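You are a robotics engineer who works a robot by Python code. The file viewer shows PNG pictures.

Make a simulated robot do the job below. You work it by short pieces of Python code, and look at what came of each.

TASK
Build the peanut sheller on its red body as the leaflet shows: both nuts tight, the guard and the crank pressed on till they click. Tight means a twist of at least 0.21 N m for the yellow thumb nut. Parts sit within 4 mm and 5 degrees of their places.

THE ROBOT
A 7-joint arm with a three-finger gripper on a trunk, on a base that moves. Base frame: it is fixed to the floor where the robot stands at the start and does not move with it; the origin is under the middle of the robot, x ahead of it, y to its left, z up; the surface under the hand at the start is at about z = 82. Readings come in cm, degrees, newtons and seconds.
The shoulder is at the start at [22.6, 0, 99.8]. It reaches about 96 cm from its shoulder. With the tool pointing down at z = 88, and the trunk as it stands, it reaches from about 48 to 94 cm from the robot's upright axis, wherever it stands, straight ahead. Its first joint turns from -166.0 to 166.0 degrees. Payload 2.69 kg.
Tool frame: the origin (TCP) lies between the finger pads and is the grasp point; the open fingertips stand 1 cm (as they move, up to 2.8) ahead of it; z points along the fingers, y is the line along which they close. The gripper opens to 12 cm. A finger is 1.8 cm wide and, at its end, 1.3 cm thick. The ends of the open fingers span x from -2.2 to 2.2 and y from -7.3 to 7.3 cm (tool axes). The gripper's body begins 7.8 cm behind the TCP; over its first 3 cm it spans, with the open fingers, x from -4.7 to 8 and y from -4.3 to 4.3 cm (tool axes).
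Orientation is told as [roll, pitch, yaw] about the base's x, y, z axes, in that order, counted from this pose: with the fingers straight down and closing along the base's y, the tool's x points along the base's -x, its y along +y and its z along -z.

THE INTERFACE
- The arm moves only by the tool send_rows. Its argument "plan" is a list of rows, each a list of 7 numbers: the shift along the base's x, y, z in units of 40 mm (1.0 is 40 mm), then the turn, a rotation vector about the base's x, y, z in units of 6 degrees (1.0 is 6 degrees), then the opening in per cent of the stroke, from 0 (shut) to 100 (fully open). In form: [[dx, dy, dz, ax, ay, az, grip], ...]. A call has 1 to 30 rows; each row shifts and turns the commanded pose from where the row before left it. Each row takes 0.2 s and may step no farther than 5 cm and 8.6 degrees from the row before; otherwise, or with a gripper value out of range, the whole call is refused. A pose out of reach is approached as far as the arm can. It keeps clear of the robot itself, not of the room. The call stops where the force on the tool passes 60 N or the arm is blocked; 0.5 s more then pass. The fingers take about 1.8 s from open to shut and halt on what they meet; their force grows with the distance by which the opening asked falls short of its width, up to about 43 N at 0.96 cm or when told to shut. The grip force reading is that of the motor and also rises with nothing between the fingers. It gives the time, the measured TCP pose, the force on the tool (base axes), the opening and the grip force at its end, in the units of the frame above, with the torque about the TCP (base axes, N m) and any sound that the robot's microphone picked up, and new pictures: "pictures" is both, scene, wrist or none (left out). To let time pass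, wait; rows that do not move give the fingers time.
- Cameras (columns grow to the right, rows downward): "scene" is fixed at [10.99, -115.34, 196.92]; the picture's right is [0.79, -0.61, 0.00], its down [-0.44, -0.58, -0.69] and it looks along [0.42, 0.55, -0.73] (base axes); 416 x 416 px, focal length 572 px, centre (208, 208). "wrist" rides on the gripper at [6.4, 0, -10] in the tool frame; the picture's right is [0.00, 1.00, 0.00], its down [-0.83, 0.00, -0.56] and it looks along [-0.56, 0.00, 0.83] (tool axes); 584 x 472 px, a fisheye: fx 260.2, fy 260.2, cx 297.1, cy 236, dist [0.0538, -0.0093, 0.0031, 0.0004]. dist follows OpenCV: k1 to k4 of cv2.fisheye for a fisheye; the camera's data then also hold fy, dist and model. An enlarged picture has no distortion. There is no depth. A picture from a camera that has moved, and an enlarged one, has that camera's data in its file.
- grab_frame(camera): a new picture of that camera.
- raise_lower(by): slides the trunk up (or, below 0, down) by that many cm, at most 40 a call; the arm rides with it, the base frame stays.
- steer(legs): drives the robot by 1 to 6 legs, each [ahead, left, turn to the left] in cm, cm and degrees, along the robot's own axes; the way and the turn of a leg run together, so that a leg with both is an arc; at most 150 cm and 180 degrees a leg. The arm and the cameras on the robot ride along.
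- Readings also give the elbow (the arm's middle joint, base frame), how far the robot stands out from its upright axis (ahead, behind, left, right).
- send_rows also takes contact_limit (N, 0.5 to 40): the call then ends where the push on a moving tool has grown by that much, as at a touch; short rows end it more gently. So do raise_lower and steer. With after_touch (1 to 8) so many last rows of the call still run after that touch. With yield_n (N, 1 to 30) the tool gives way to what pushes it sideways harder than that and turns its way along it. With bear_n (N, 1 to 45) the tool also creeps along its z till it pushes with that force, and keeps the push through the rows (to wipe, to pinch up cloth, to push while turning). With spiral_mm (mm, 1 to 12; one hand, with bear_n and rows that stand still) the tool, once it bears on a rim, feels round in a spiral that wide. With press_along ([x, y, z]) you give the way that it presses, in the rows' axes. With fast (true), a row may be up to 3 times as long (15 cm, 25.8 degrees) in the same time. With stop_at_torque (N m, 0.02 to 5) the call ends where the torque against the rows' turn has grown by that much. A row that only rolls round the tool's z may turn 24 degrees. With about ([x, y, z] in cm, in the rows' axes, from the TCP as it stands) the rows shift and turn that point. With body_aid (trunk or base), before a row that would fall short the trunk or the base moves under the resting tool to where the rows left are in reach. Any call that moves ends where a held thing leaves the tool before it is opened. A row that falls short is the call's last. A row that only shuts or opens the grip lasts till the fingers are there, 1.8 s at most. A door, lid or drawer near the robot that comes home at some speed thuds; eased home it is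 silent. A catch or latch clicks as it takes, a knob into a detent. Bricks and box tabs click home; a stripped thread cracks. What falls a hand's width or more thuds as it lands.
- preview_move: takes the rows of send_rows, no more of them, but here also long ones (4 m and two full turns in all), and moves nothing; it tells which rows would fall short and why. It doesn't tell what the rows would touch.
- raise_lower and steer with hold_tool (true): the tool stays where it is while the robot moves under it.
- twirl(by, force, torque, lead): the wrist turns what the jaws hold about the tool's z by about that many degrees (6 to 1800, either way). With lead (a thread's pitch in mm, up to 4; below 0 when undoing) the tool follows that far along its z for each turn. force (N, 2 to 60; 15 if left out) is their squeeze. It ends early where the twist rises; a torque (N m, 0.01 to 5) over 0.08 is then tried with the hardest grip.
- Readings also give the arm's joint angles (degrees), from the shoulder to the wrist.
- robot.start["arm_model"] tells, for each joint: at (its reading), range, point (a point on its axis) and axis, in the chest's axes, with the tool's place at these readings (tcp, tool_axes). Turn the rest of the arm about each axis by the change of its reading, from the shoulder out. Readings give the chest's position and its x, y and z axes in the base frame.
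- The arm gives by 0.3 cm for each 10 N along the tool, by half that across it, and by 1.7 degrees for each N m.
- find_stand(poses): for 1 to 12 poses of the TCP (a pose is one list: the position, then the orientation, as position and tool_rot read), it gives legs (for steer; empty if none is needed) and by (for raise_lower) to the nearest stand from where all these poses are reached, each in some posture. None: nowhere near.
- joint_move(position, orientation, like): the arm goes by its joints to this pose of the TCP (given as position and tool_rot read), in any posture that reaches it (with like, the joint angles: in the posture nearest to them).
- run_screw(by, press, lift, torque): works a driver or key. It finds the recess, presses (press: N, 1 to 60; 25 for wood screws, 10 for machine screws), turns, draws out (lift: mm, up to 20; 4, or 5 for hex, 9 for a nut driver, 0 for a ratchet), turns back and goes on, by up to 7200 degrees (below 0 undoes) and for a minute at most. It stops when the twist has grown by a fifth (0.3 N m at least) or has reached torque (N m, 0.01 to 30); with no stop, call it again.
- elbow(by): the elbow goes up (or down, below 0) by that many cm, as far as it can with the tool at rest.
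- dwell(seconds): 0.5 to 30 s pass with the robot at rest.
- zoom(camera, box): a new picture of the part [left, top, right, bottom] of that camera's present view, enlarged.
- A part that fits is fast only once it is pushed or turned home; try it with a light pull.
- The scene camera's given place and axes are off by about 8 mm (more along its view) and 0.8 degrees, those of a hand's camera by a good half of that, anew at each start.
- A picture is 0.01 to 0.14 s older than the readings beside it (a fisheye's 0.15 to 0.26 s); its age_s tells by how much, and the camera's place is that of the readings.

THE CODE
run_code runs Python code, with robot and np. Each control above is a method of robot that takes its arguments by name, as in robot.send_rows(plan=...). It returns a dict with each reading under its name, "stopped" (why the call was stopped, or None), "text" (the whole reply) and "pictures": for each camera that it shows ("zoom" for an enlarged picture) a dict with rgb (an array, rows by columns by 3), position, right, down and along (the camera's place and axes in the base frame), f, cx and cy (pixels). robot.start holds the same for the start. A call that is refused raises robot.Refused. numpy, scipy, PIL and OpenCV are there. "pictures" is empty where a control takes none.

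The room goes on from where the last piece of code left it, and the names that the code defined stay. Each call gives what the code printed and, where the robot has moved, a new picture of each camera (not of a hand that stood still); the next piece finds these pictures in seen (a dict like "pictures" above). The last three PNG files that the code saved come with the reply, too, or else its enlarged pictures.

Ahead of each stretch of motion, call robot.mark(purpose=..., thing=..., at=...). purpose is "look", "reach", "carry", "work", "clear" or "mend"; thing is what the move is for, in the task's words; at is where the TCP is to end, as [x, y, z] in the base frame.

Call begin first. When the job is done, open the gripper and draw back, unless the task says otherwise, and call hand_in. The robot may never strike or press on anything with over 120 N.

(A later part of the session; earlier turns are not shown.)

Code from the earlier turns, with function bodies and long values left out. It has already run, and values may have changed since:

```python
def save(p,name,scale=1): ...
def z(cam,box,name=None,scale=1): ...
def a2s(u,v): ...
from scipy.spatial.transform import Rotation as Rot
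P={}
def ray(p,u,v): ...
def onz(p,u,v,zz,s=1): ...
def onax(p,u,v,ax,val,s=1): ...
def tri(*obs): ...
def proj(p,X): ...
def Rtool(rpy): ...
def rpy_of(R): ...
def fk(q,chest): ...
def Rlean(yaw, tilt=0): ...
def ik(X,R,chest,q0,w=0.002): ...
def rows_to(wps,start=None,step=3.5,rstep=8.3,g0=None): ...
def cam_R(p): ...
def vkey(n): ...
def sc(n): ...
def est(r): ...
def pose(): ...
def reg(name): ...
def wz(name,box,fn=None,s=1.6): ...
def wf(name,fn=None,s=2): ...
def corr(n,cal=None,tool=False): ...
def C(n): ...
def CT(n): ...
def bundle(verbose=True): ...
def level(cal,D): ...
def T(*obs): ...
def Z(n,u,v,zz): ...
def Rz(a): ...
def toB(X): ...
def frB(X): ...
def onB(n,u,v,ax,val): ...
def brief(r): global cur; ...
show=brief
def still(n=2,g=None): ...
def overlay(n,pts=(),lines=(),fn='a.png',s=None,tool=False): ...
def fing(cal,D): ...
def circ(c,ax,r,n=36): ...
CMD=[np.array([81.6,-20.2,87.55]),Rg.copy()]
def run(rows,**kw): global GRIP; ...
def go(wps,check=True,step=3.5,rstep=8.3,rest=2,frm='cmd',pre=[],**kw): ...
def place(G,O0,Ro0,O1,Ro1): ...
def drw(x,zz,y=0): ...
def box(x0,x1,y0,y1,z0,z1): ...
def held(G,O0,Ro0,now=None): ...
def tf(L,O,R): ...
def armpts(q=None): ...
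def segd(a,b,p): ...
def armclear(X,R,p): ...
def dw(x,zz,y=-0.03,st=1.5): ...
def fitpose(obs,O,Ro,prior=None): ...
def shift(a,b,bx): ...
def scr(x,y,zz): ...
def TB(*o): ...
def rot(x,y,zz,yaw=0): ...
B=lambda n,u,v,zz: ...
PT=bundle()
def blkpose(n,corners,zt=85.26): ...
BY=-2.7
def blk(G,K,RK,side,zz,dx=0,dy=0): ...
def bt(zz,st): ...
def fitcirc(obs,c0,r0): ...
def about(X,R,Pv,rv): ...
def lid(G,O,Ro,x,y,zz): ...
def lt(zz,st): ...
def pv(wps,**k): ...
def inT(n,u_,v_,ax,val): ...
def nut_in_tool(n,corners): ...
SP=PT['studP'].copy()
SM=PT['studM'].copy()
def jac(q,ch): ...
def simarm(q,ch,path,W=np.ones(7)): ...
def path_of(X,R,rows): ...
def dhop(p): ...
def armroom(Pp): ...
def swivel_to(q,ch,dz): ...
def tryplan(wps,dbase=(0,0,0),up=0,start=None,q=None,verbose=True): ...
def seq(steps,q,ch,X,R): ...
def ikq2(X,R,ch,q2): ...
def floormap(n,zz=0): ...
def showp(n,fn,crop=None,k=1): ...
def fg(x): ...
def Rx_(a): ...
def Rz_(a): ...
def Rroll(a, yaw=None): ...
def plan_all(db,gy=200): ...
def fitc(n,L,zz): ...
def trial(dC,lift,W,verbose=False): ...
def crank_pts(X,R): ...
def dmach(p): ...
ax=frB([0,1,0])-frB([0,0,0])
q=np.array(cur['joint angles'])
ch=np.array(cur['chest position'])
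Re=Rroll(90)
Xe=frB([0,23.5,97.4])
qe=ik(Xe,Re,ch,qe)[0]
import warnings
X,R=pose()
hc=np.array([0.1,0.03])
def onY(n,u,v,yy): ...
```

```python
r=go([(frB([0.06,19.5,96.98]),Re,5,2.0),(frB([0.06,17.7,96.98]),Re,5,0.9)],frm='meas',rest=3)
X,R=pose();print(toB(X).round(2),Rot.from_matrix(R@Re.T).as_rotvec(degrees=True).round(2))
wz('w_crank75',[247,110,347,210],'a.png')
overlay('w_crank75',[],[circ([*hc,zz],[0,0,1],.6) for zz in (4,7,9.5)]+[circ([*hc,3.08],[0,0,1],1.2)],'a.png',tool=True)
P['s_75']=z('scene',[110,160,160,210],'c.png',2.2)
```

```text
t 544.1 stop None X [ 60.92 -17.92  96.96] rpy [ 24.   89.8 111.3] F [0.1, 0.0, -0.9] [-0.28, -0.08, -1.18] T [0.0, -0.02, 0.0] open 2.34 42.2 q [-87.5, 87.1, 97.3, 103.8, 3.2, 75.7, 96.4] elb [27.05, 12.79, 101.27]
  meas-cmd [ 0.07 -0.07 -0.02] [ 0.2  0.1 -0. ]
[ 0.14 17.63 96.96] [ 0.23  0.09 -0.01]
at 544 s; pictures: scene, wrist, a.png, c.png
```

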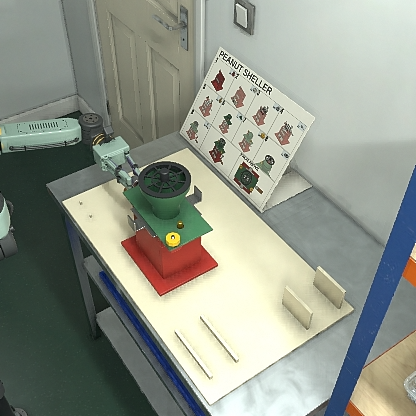

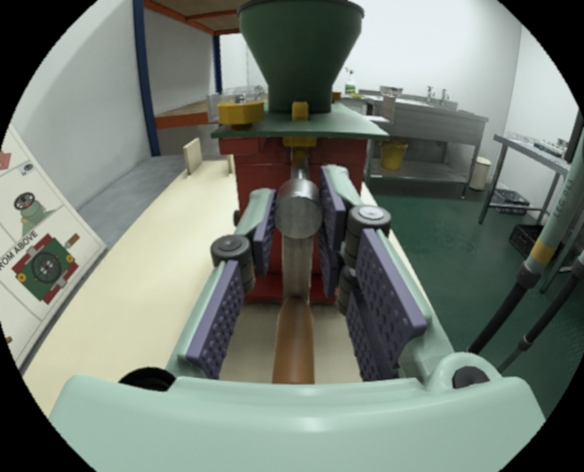

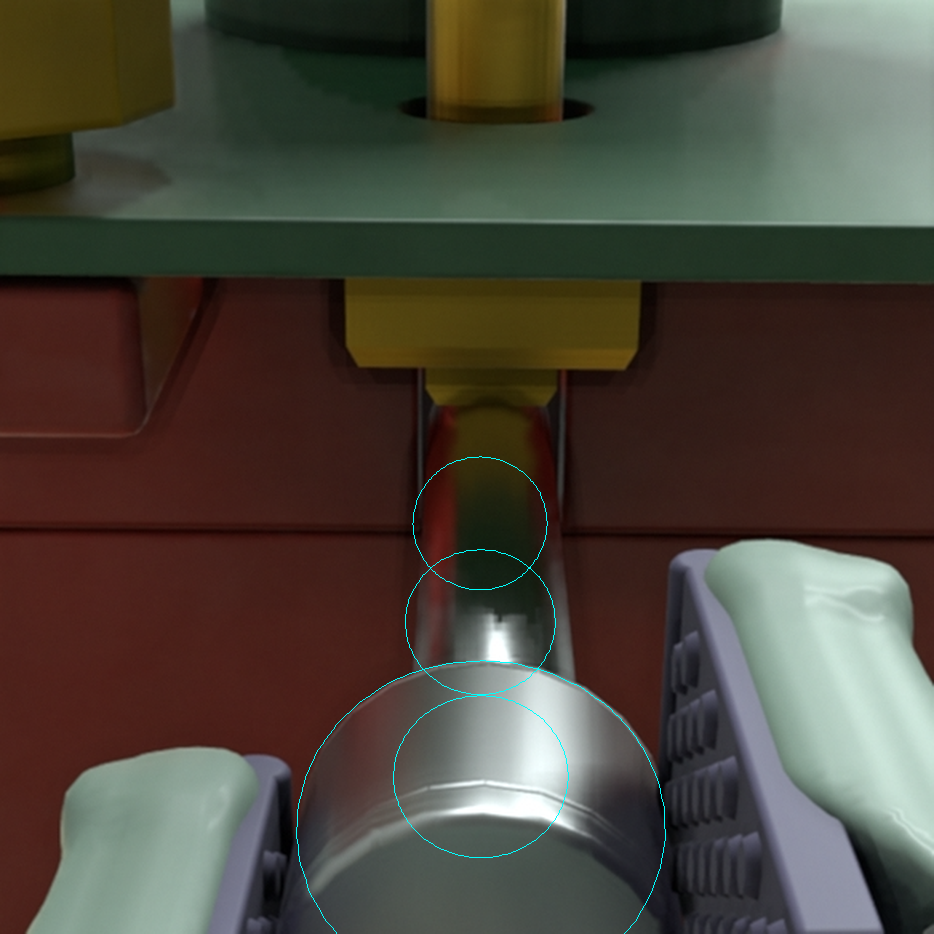

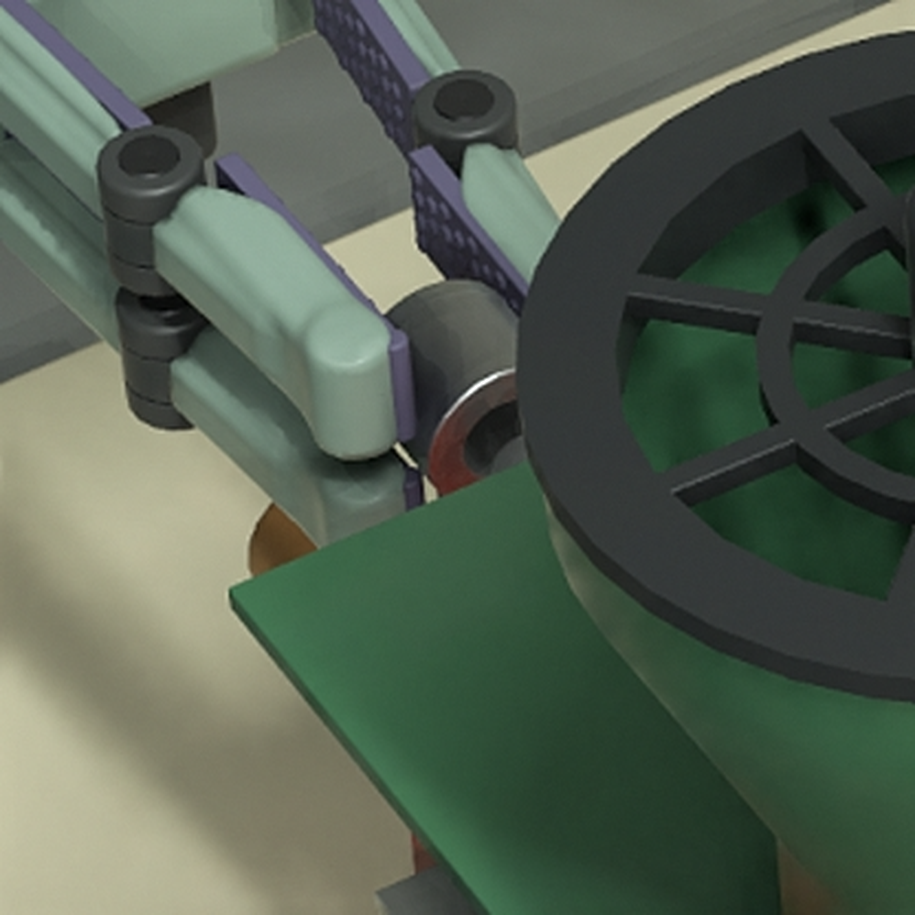

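```python
print('lid edge',onY('w_crank74',470,117,10.96).round(2),onY('w_crank75',490,222,10.96).round(2))
print('seam',onY('w_shaft74',474,352,7.5).round(2),onY('w_crank75',492,531,7.5).round(2))
print('block',onY('w_shaft74',475,140,8.2).round(2),onY('w_crank75',493,369,8.2).round(2))
X,R=pose();print('hub axis',toB(X+R@np.array([*hc,3.08])).round(2))
overlay('s_75',[],[circ(X+R@np.array([*hc,3.08]),R[:,2],rr) for rr in (.65,1.2)]+[circ(frB([0.03,13.8,97.07]),ax,0.6)],'c.png')
```

```text
lid edge [  0.06  10.96 100.05] [  0.08  10.96 100.11]
seam [ 0.04  7.5  96.69] [-0.01  7.5  96.76]
block [ 0.05  8.2  98.31] [ 0.01  8.2  98.39]
hub axis [ 0.11 14.55 97.05]
at 544 s; pictures: c.png
```

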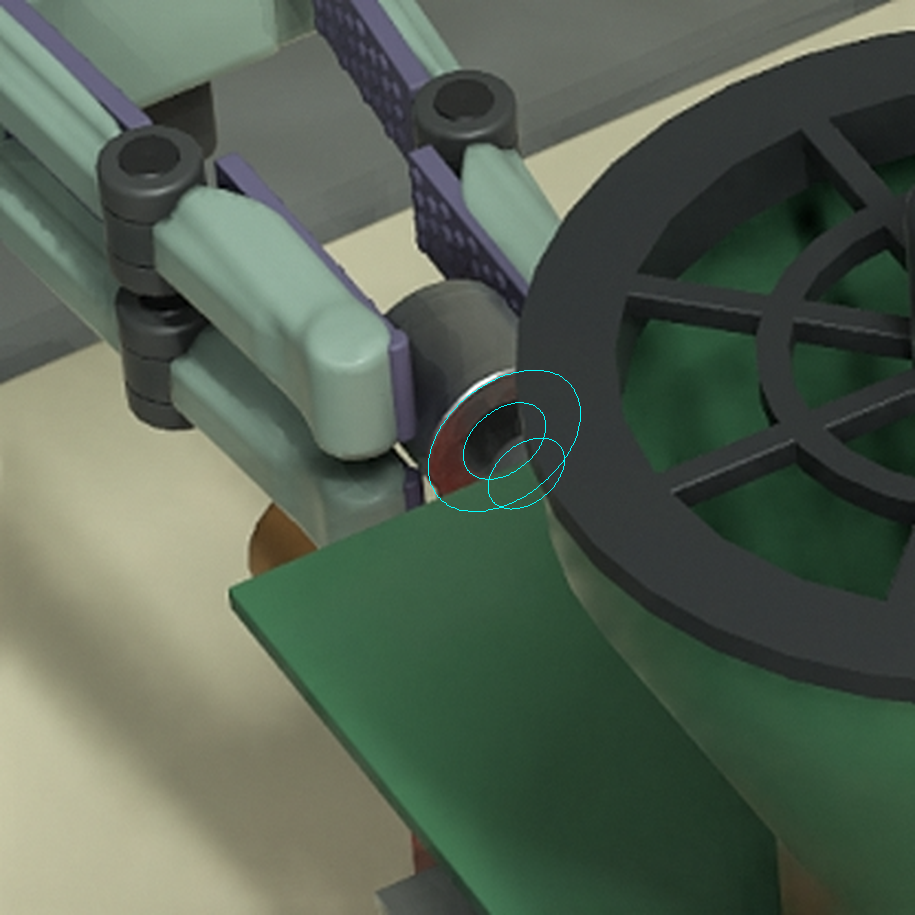

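```python
robot.mark(purpose='work',thing='crank',at=[float(v) for v in frB([0,15.2,97.05])])
ex=frB([1,0,0])-frB([0,0,0])
d0=-0.11*ex+np.array([0,0,0.08])-0.2*ax
rows=[[*map(float,d0/4),0,0,0,5.]]+[[*map(float,-0.12*ax/4),0,0,0,5.]]*24
r=run(rows,contact_limit=6)
X,R=pose();print('hub face',toB(X+R@np.array([*hc,3.08])).round(2))
wz('w_crank76',[247,110,347,210],'a.png')
overlay('w_crank76',[],[circ([*hc,zz],[0,0,1],.6) for zz in (4,7)]+[circ([*hc,3.08],[0,0,1],1.2)],'a.png',tool=True)
P['s_76']=z('scene',[110,160,160,210],'c.png',2.2)
```

```text
t 549.5 stop stopped in row 25: the force on the tool changed by as much as was asked; the commanded pose now lies on the row's line, as far along as the tool got X [ 60.76 -20.34  96.96] rpy [ 2.7 89.8 90.8] F [1.5, 2.7, -5.0] None T [-0.03, 0.01, 0.27] open 2.34 42.7 q [-87.7, 86.4, 96.9, 107.8, 3.9, 71.0, 95.7] elb [26.66, 12.45, 100.75]
  > heard: snap
  > stopped in row 25: the force on the tool changed by as much as was asked; the commanded pose now lies on the row's line, as far along as the tool got
  meas-cmd [ 0.17  0.58 -0.1 ] [0.2 0.  0.9]
hub face [ 0.11 12.13 97.05]
at 550 s; pictures: scene, wrist, a.png, c.png
```

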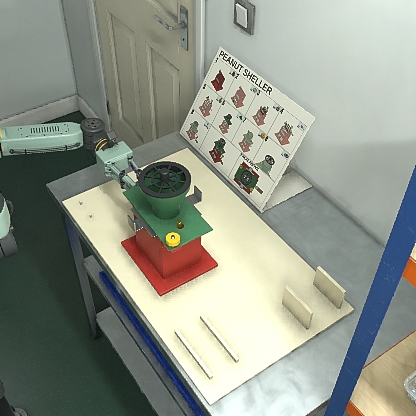

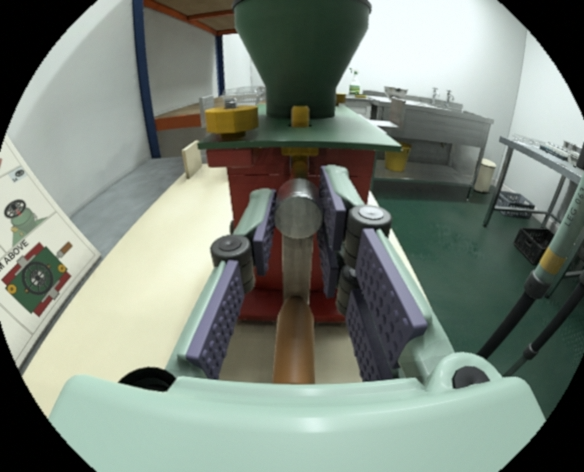

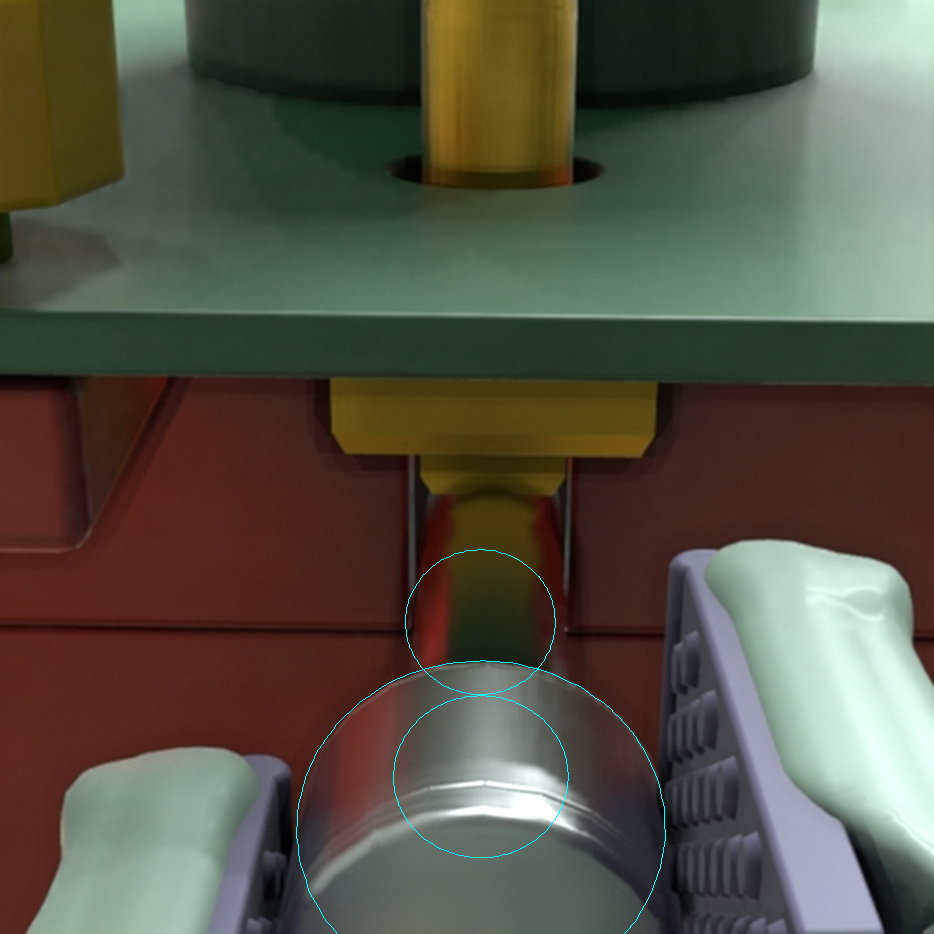

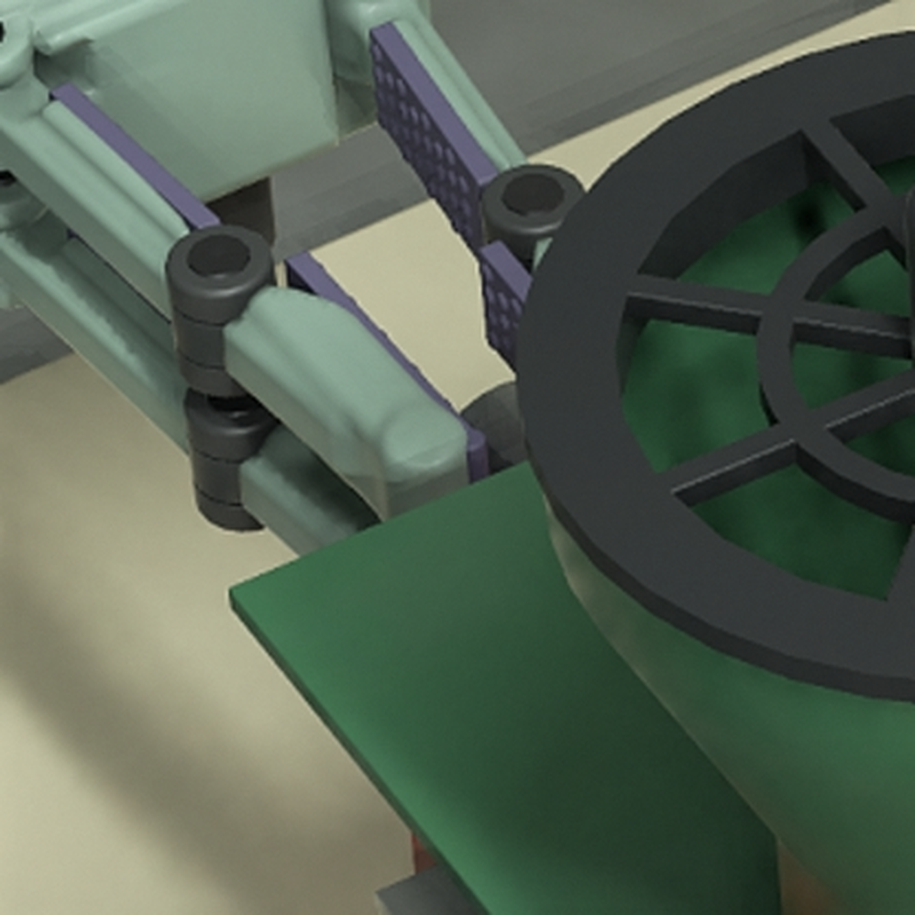

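```python
X0=pose()[0]
r=run([[*map(float,0.05*ax/4),0,0,0,5.]]*14+still(2,5),contact_limit=6)
X,R=pose();print('hub face',toB(X+R@np.array([*hc,3.08])).round(2),X-X0)
wz('w_crank77',[247,110,347,210],'a.png')
overlay('w_crank77',[],[circ([*hc,3.08],[0,0,1],1.2)],'a.png',tool=True)
```

```text
t 551.4 stop stopped in row 7: the force on the tool changed by as much as was asked; the commanded pose now lies on the row's line, as far along as the tool got X [ 60.67 -20.27  97.06] rpy [ 17.8  89.7 105.8] F [1.5, 0.3, -4.2] None T [0.07, 0.04, 0.29] open 2.34 43.1 q [-87.7, 86.4, 96.7, 107.6, 4.0, 71.4, 95.4] elb [26.67, 12.51, 100.67]
  > stopped in row 7: the force on the tool changed by as much as was asked; the commanded pose now lies on the row's line, as far along as the tool got
  meas-cmd [-0.12 -0.63  0.1 ] [ 0.1  0.1 -0.2]
hub face [ 0.   12.2  97.15] [-0.09  0.07  0.1 ]
at 551 s; pictures: scene, wrist, a.png
```

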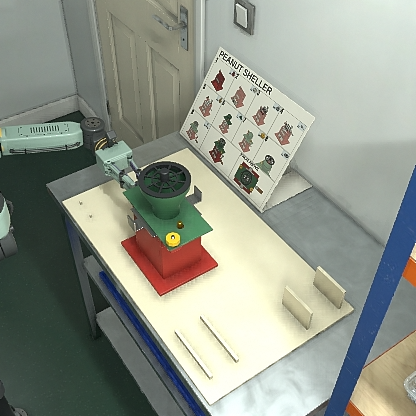

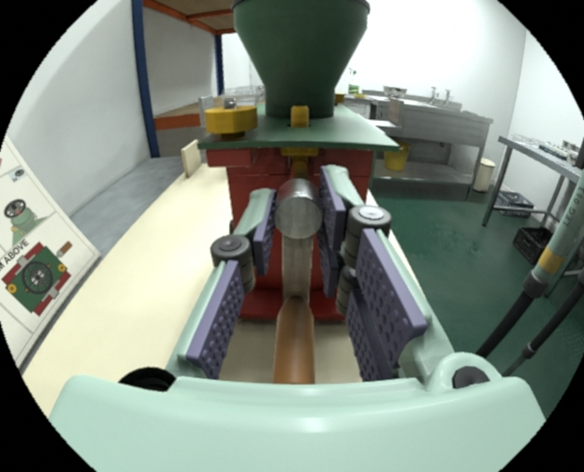

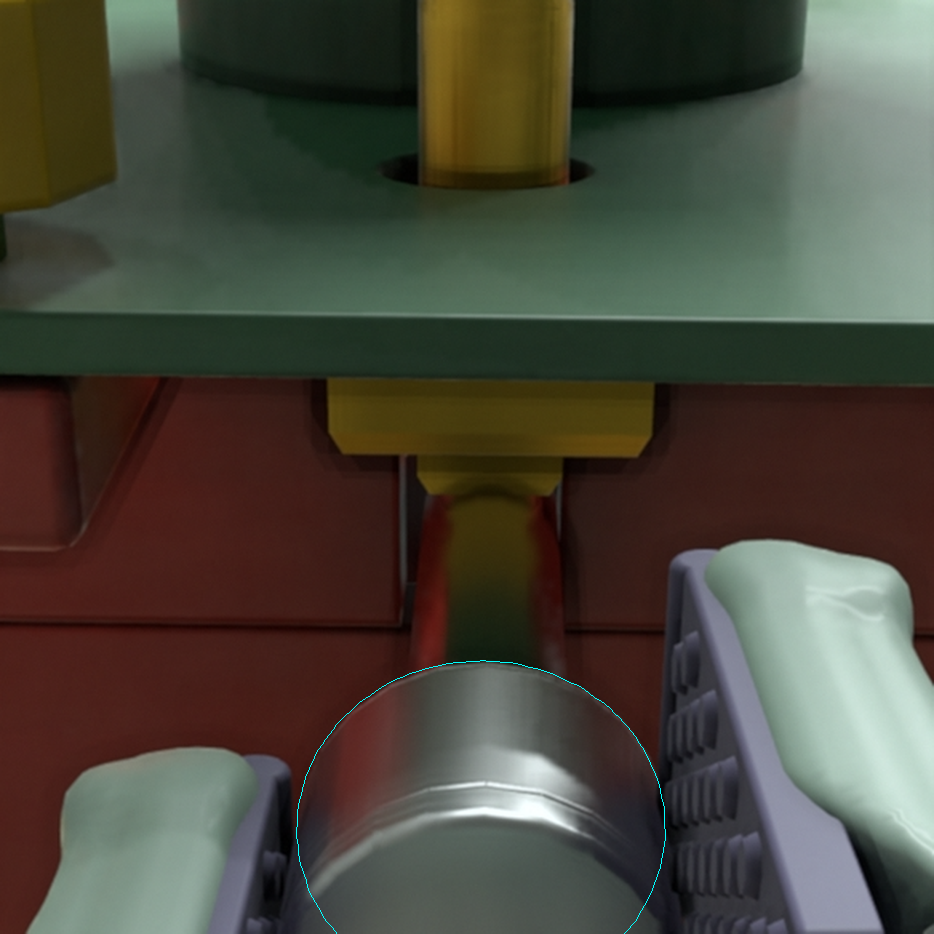

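```python
Xf=frB([0,26.5,104])
robot.mark(purpose='clear',thing='crank',at=[float(v) for v in Xf])
X,R=pose()
Wf=[(X+4.0*ax,R,42,2.0),(Xf,Re,70)]
seq([('move',Wf)],cur['joint angles'],cur['chest position'],X,R)
r=go(Wf,pre=[[0,0,0,0,0,0,34.]],frm='meas',rest=4)
wz('w_end1',[207,60,387,240],'a.png')
P['s_end1']=z('scene',[105,150,235,300],'b.png',2.2)
wz('w_end2',[227,120,367,260],'c.png')
```

```text
move [ 61.2   -9.06 104.  ] min room 34.6 elbow [ 26.  13. 104.] [-88.  91.  91.  91.  -1.  90.  91.] err 0.0
t 554.0 stop None X [ 61.16  -8.91 104.07] rpy [-158.9   89.7  -72.2] F [-0.5, 0.7, -0.7] [-0.09, 0.08, 0.03] T [-0.02, -0.03, 0.03] open 8.4 0.0 q [-88.3, 90.7, 90.3, 90.8, -0.9, 90.4, 90.4] elb [26.49, 12.97, 104.02]
  meas-cmd [-0.04  0.16  0.07] [-0.2 -0.1 -0.6]
at 554 s; pictures: scene, wrist, a.png, b.png, c.png
```

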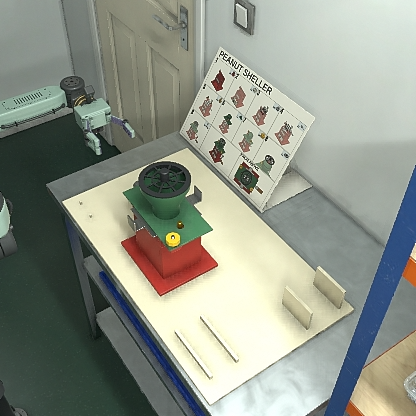

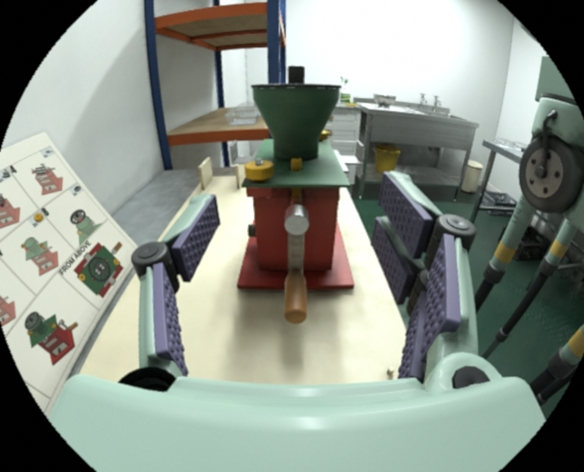

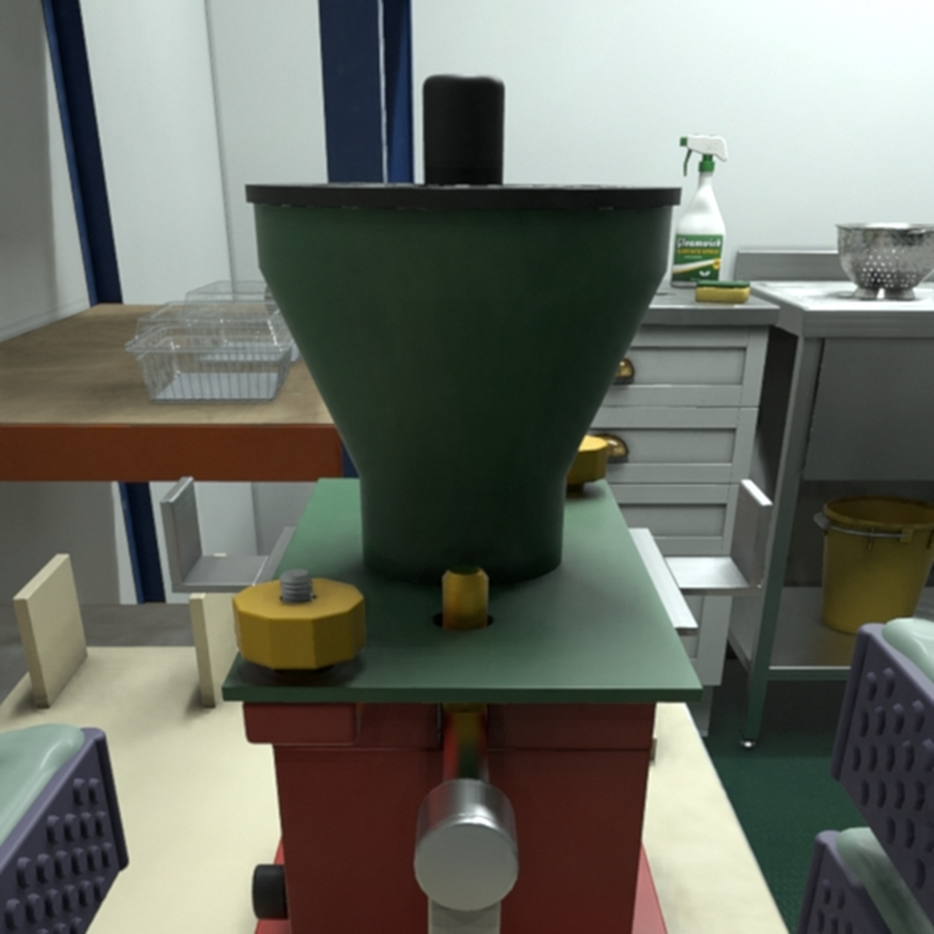

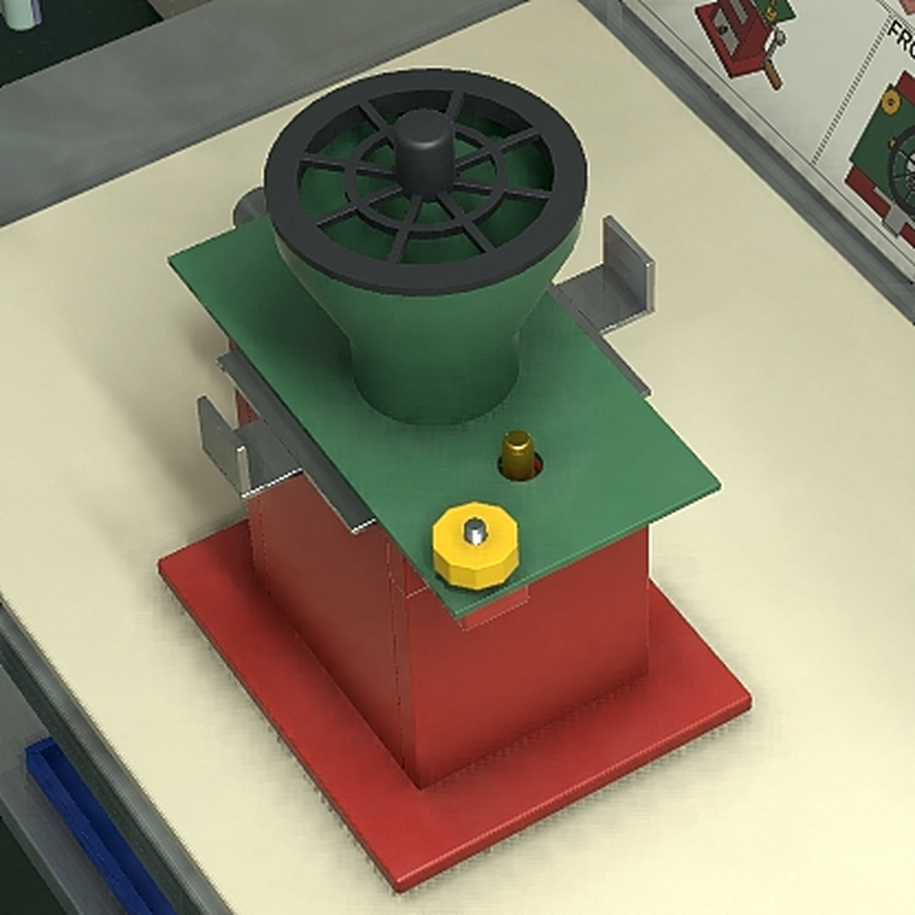

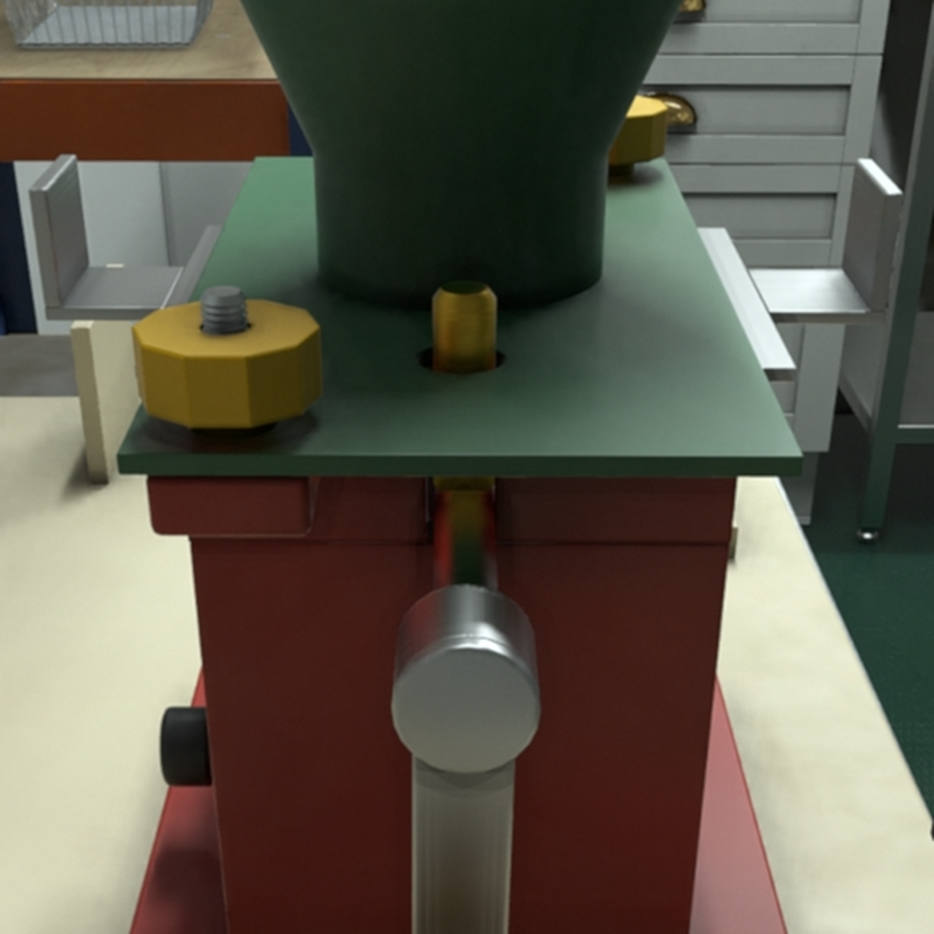

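```python
wz('w_end3',[227,190,367,330],'a.png')
print('knob end now',onY('w_end2',161,745,0).round(2),'earlier',B('w_hop63',598,273,float(onY('w_end2',161,745,0)[2])).round(2))
hub=onY('w_end2',466,709,14.5);print('hub',hub.round(2))
print('guard top edge',onY('w_end1',246,186,0.5).round(2),onY('w_end1',681,188,0.5).round(2))
overlay('s_end1',[PT[k] for k in ('bp-+','bp--','bp+-')]+[SM],[],'b.png')
wz('w_end4',[225,205,285,265],'c.png')
showp('w_drw10','d.png')
```

```text
knob end now [ 8.    0.   87.18] earlier [ 8.06  0.18 87.18]
hub [-0.11 14.5  97.04]
guard top edge [  5.84   0.5  110.  ] [ -5.91   0.5  110.02]
at 554 s; pictures: b.png, c.png, d.png
```

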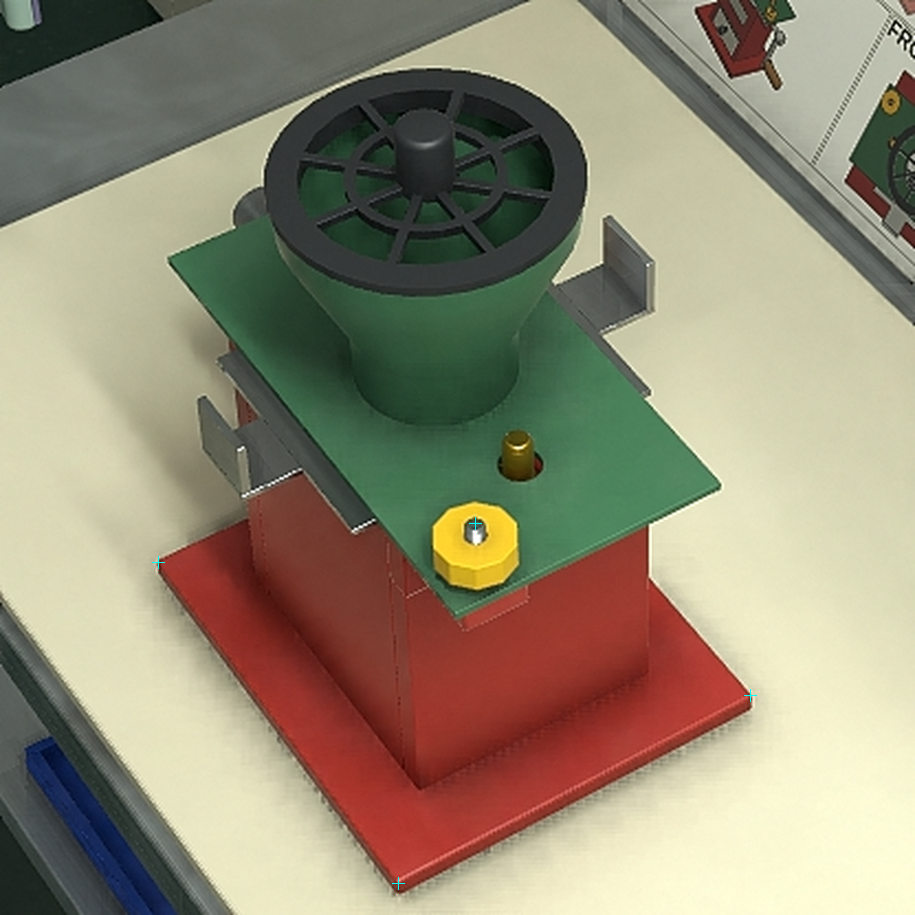

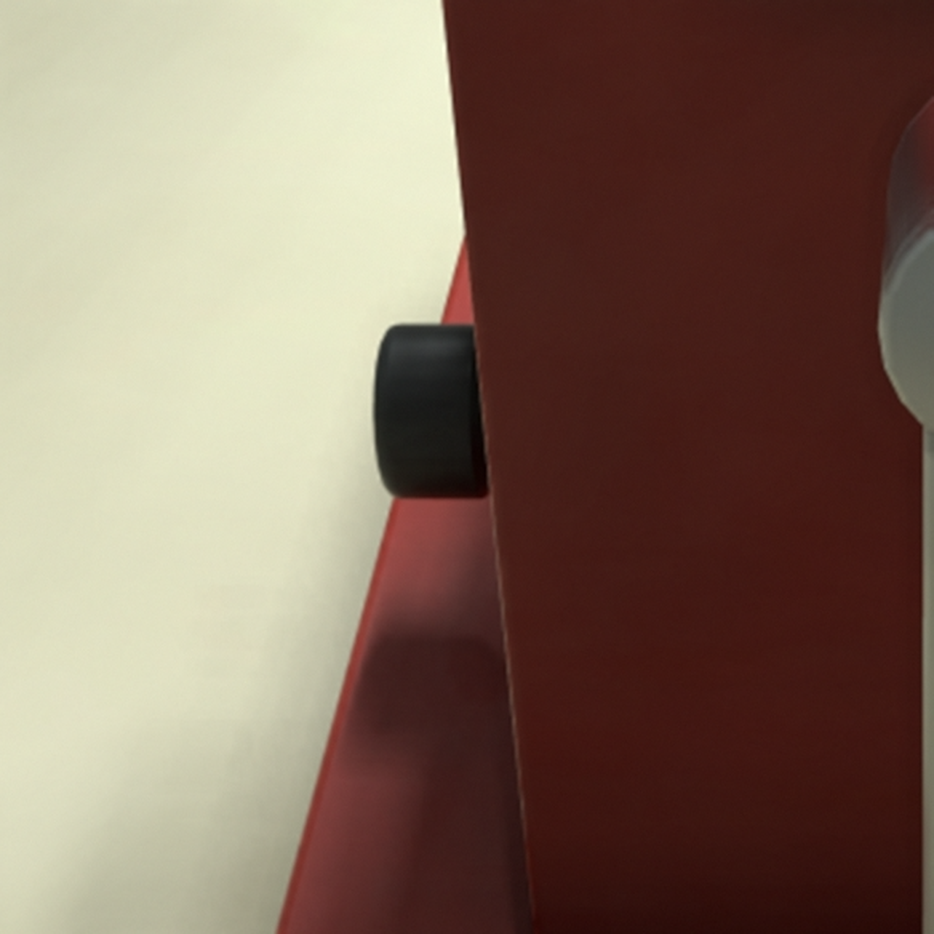

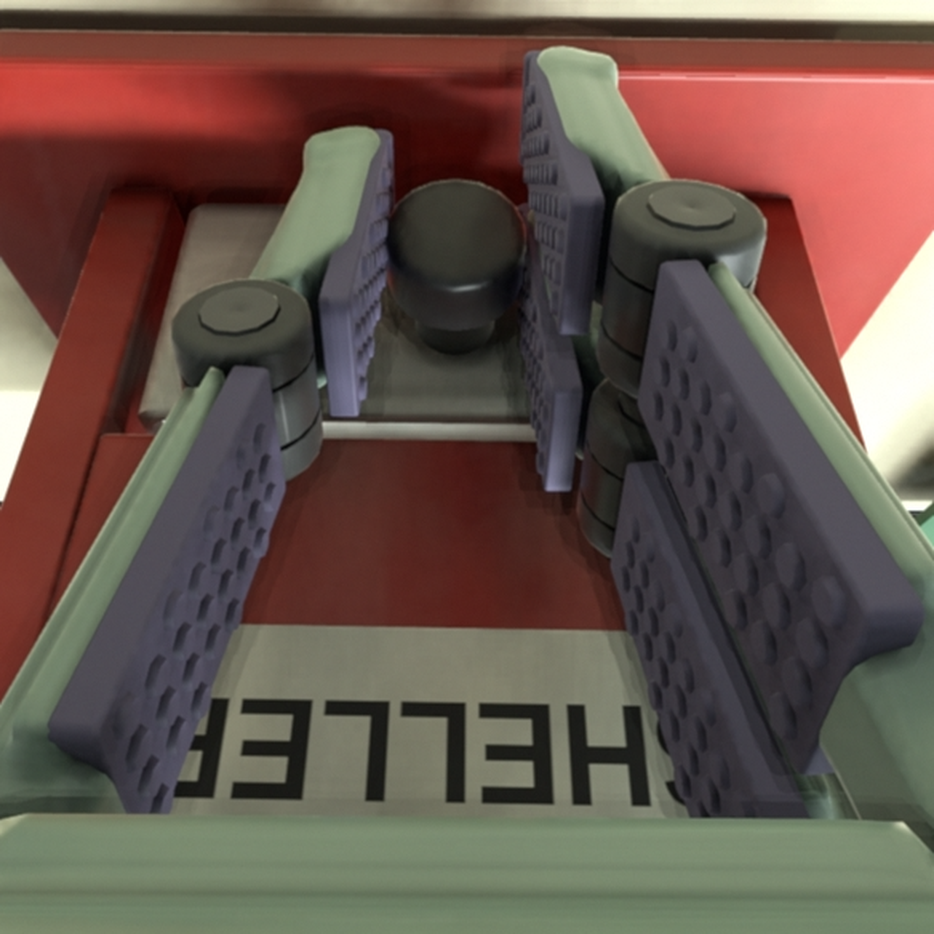

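```python
for k in ('w_drw10','w_drw26'): print(k,toB(C(k)['position']).round(1))
print('knob face then',B('w_drw10',457,233,87.18).round(2))
showp('w_drw26','b.png')
overlay('w_end3',[],[circ(frB([-0.1,19.5,89.25]),ax,1.15),circ(frB([-0.1,14.5,97.04]),ax,1.2)],'a.png')
```

```text
w_drw10 [17.9 -0.1 95.9]
w_drw26 [ 24.7   5.6 102.5]
knob face then [ 7.42 -0.05 87.18]
at 554 s; pictures: b.png, a.png
```

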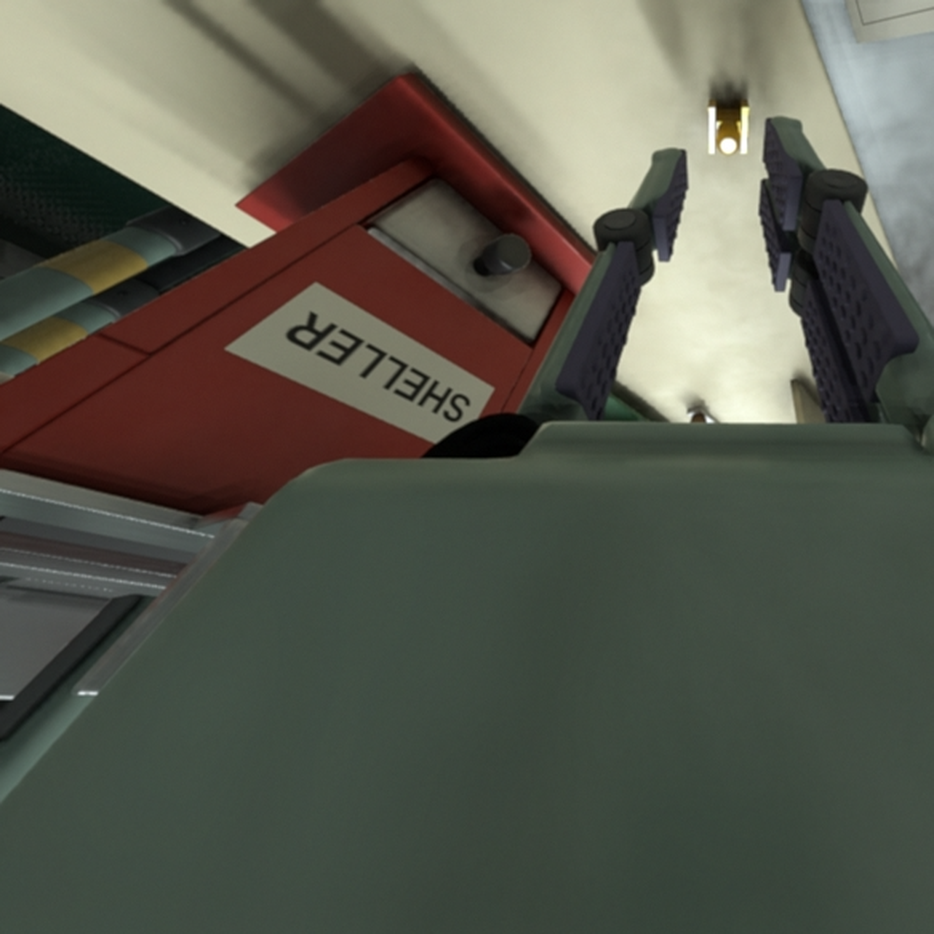

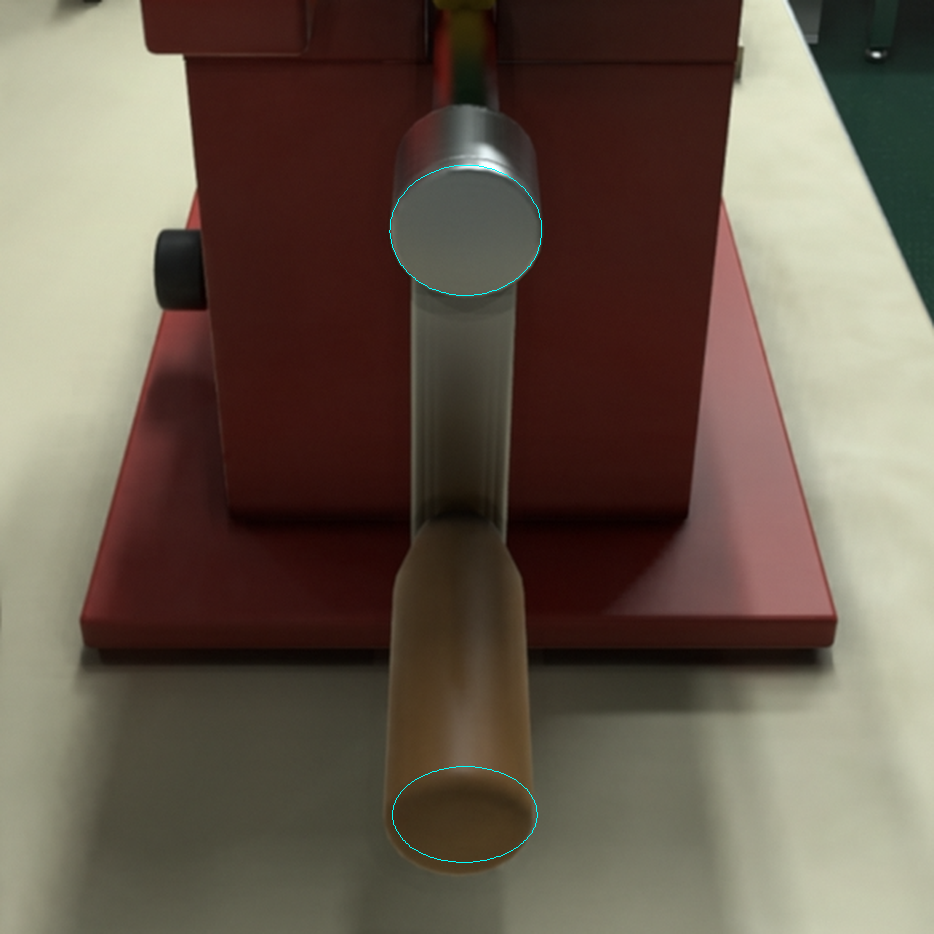

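```python
showp('w_drw26','a.png',(450,210,560,320),8)
p,e=T(('w_drw10',457,233),('w_drw26',511,251));print('then',toB(p).round(2),e)
p2,e=T(('w_end4',380,411),('w_hop63',598,274));print('now',toB(p2).round(2),e)
exx=frB([1,0,0])-frB([0,0,0])
overlay('w_end4',[p],[circ(p,exx,1.0),circ(p-1.2*exx,exx,1.0)],'b.png')
overlay('w_drw10',[p],[circ(p,exx,1.0),circ(p-1.2*exx,exx,1.0)],'c.png')
```

```text
then [ 7.4  -0.06 87.27] [0.08, 0.08]
now [ 7.98  0.15 87.24] [0.05, 0.05]
at 554 s; pictures: a.png, b.png, c.png
```

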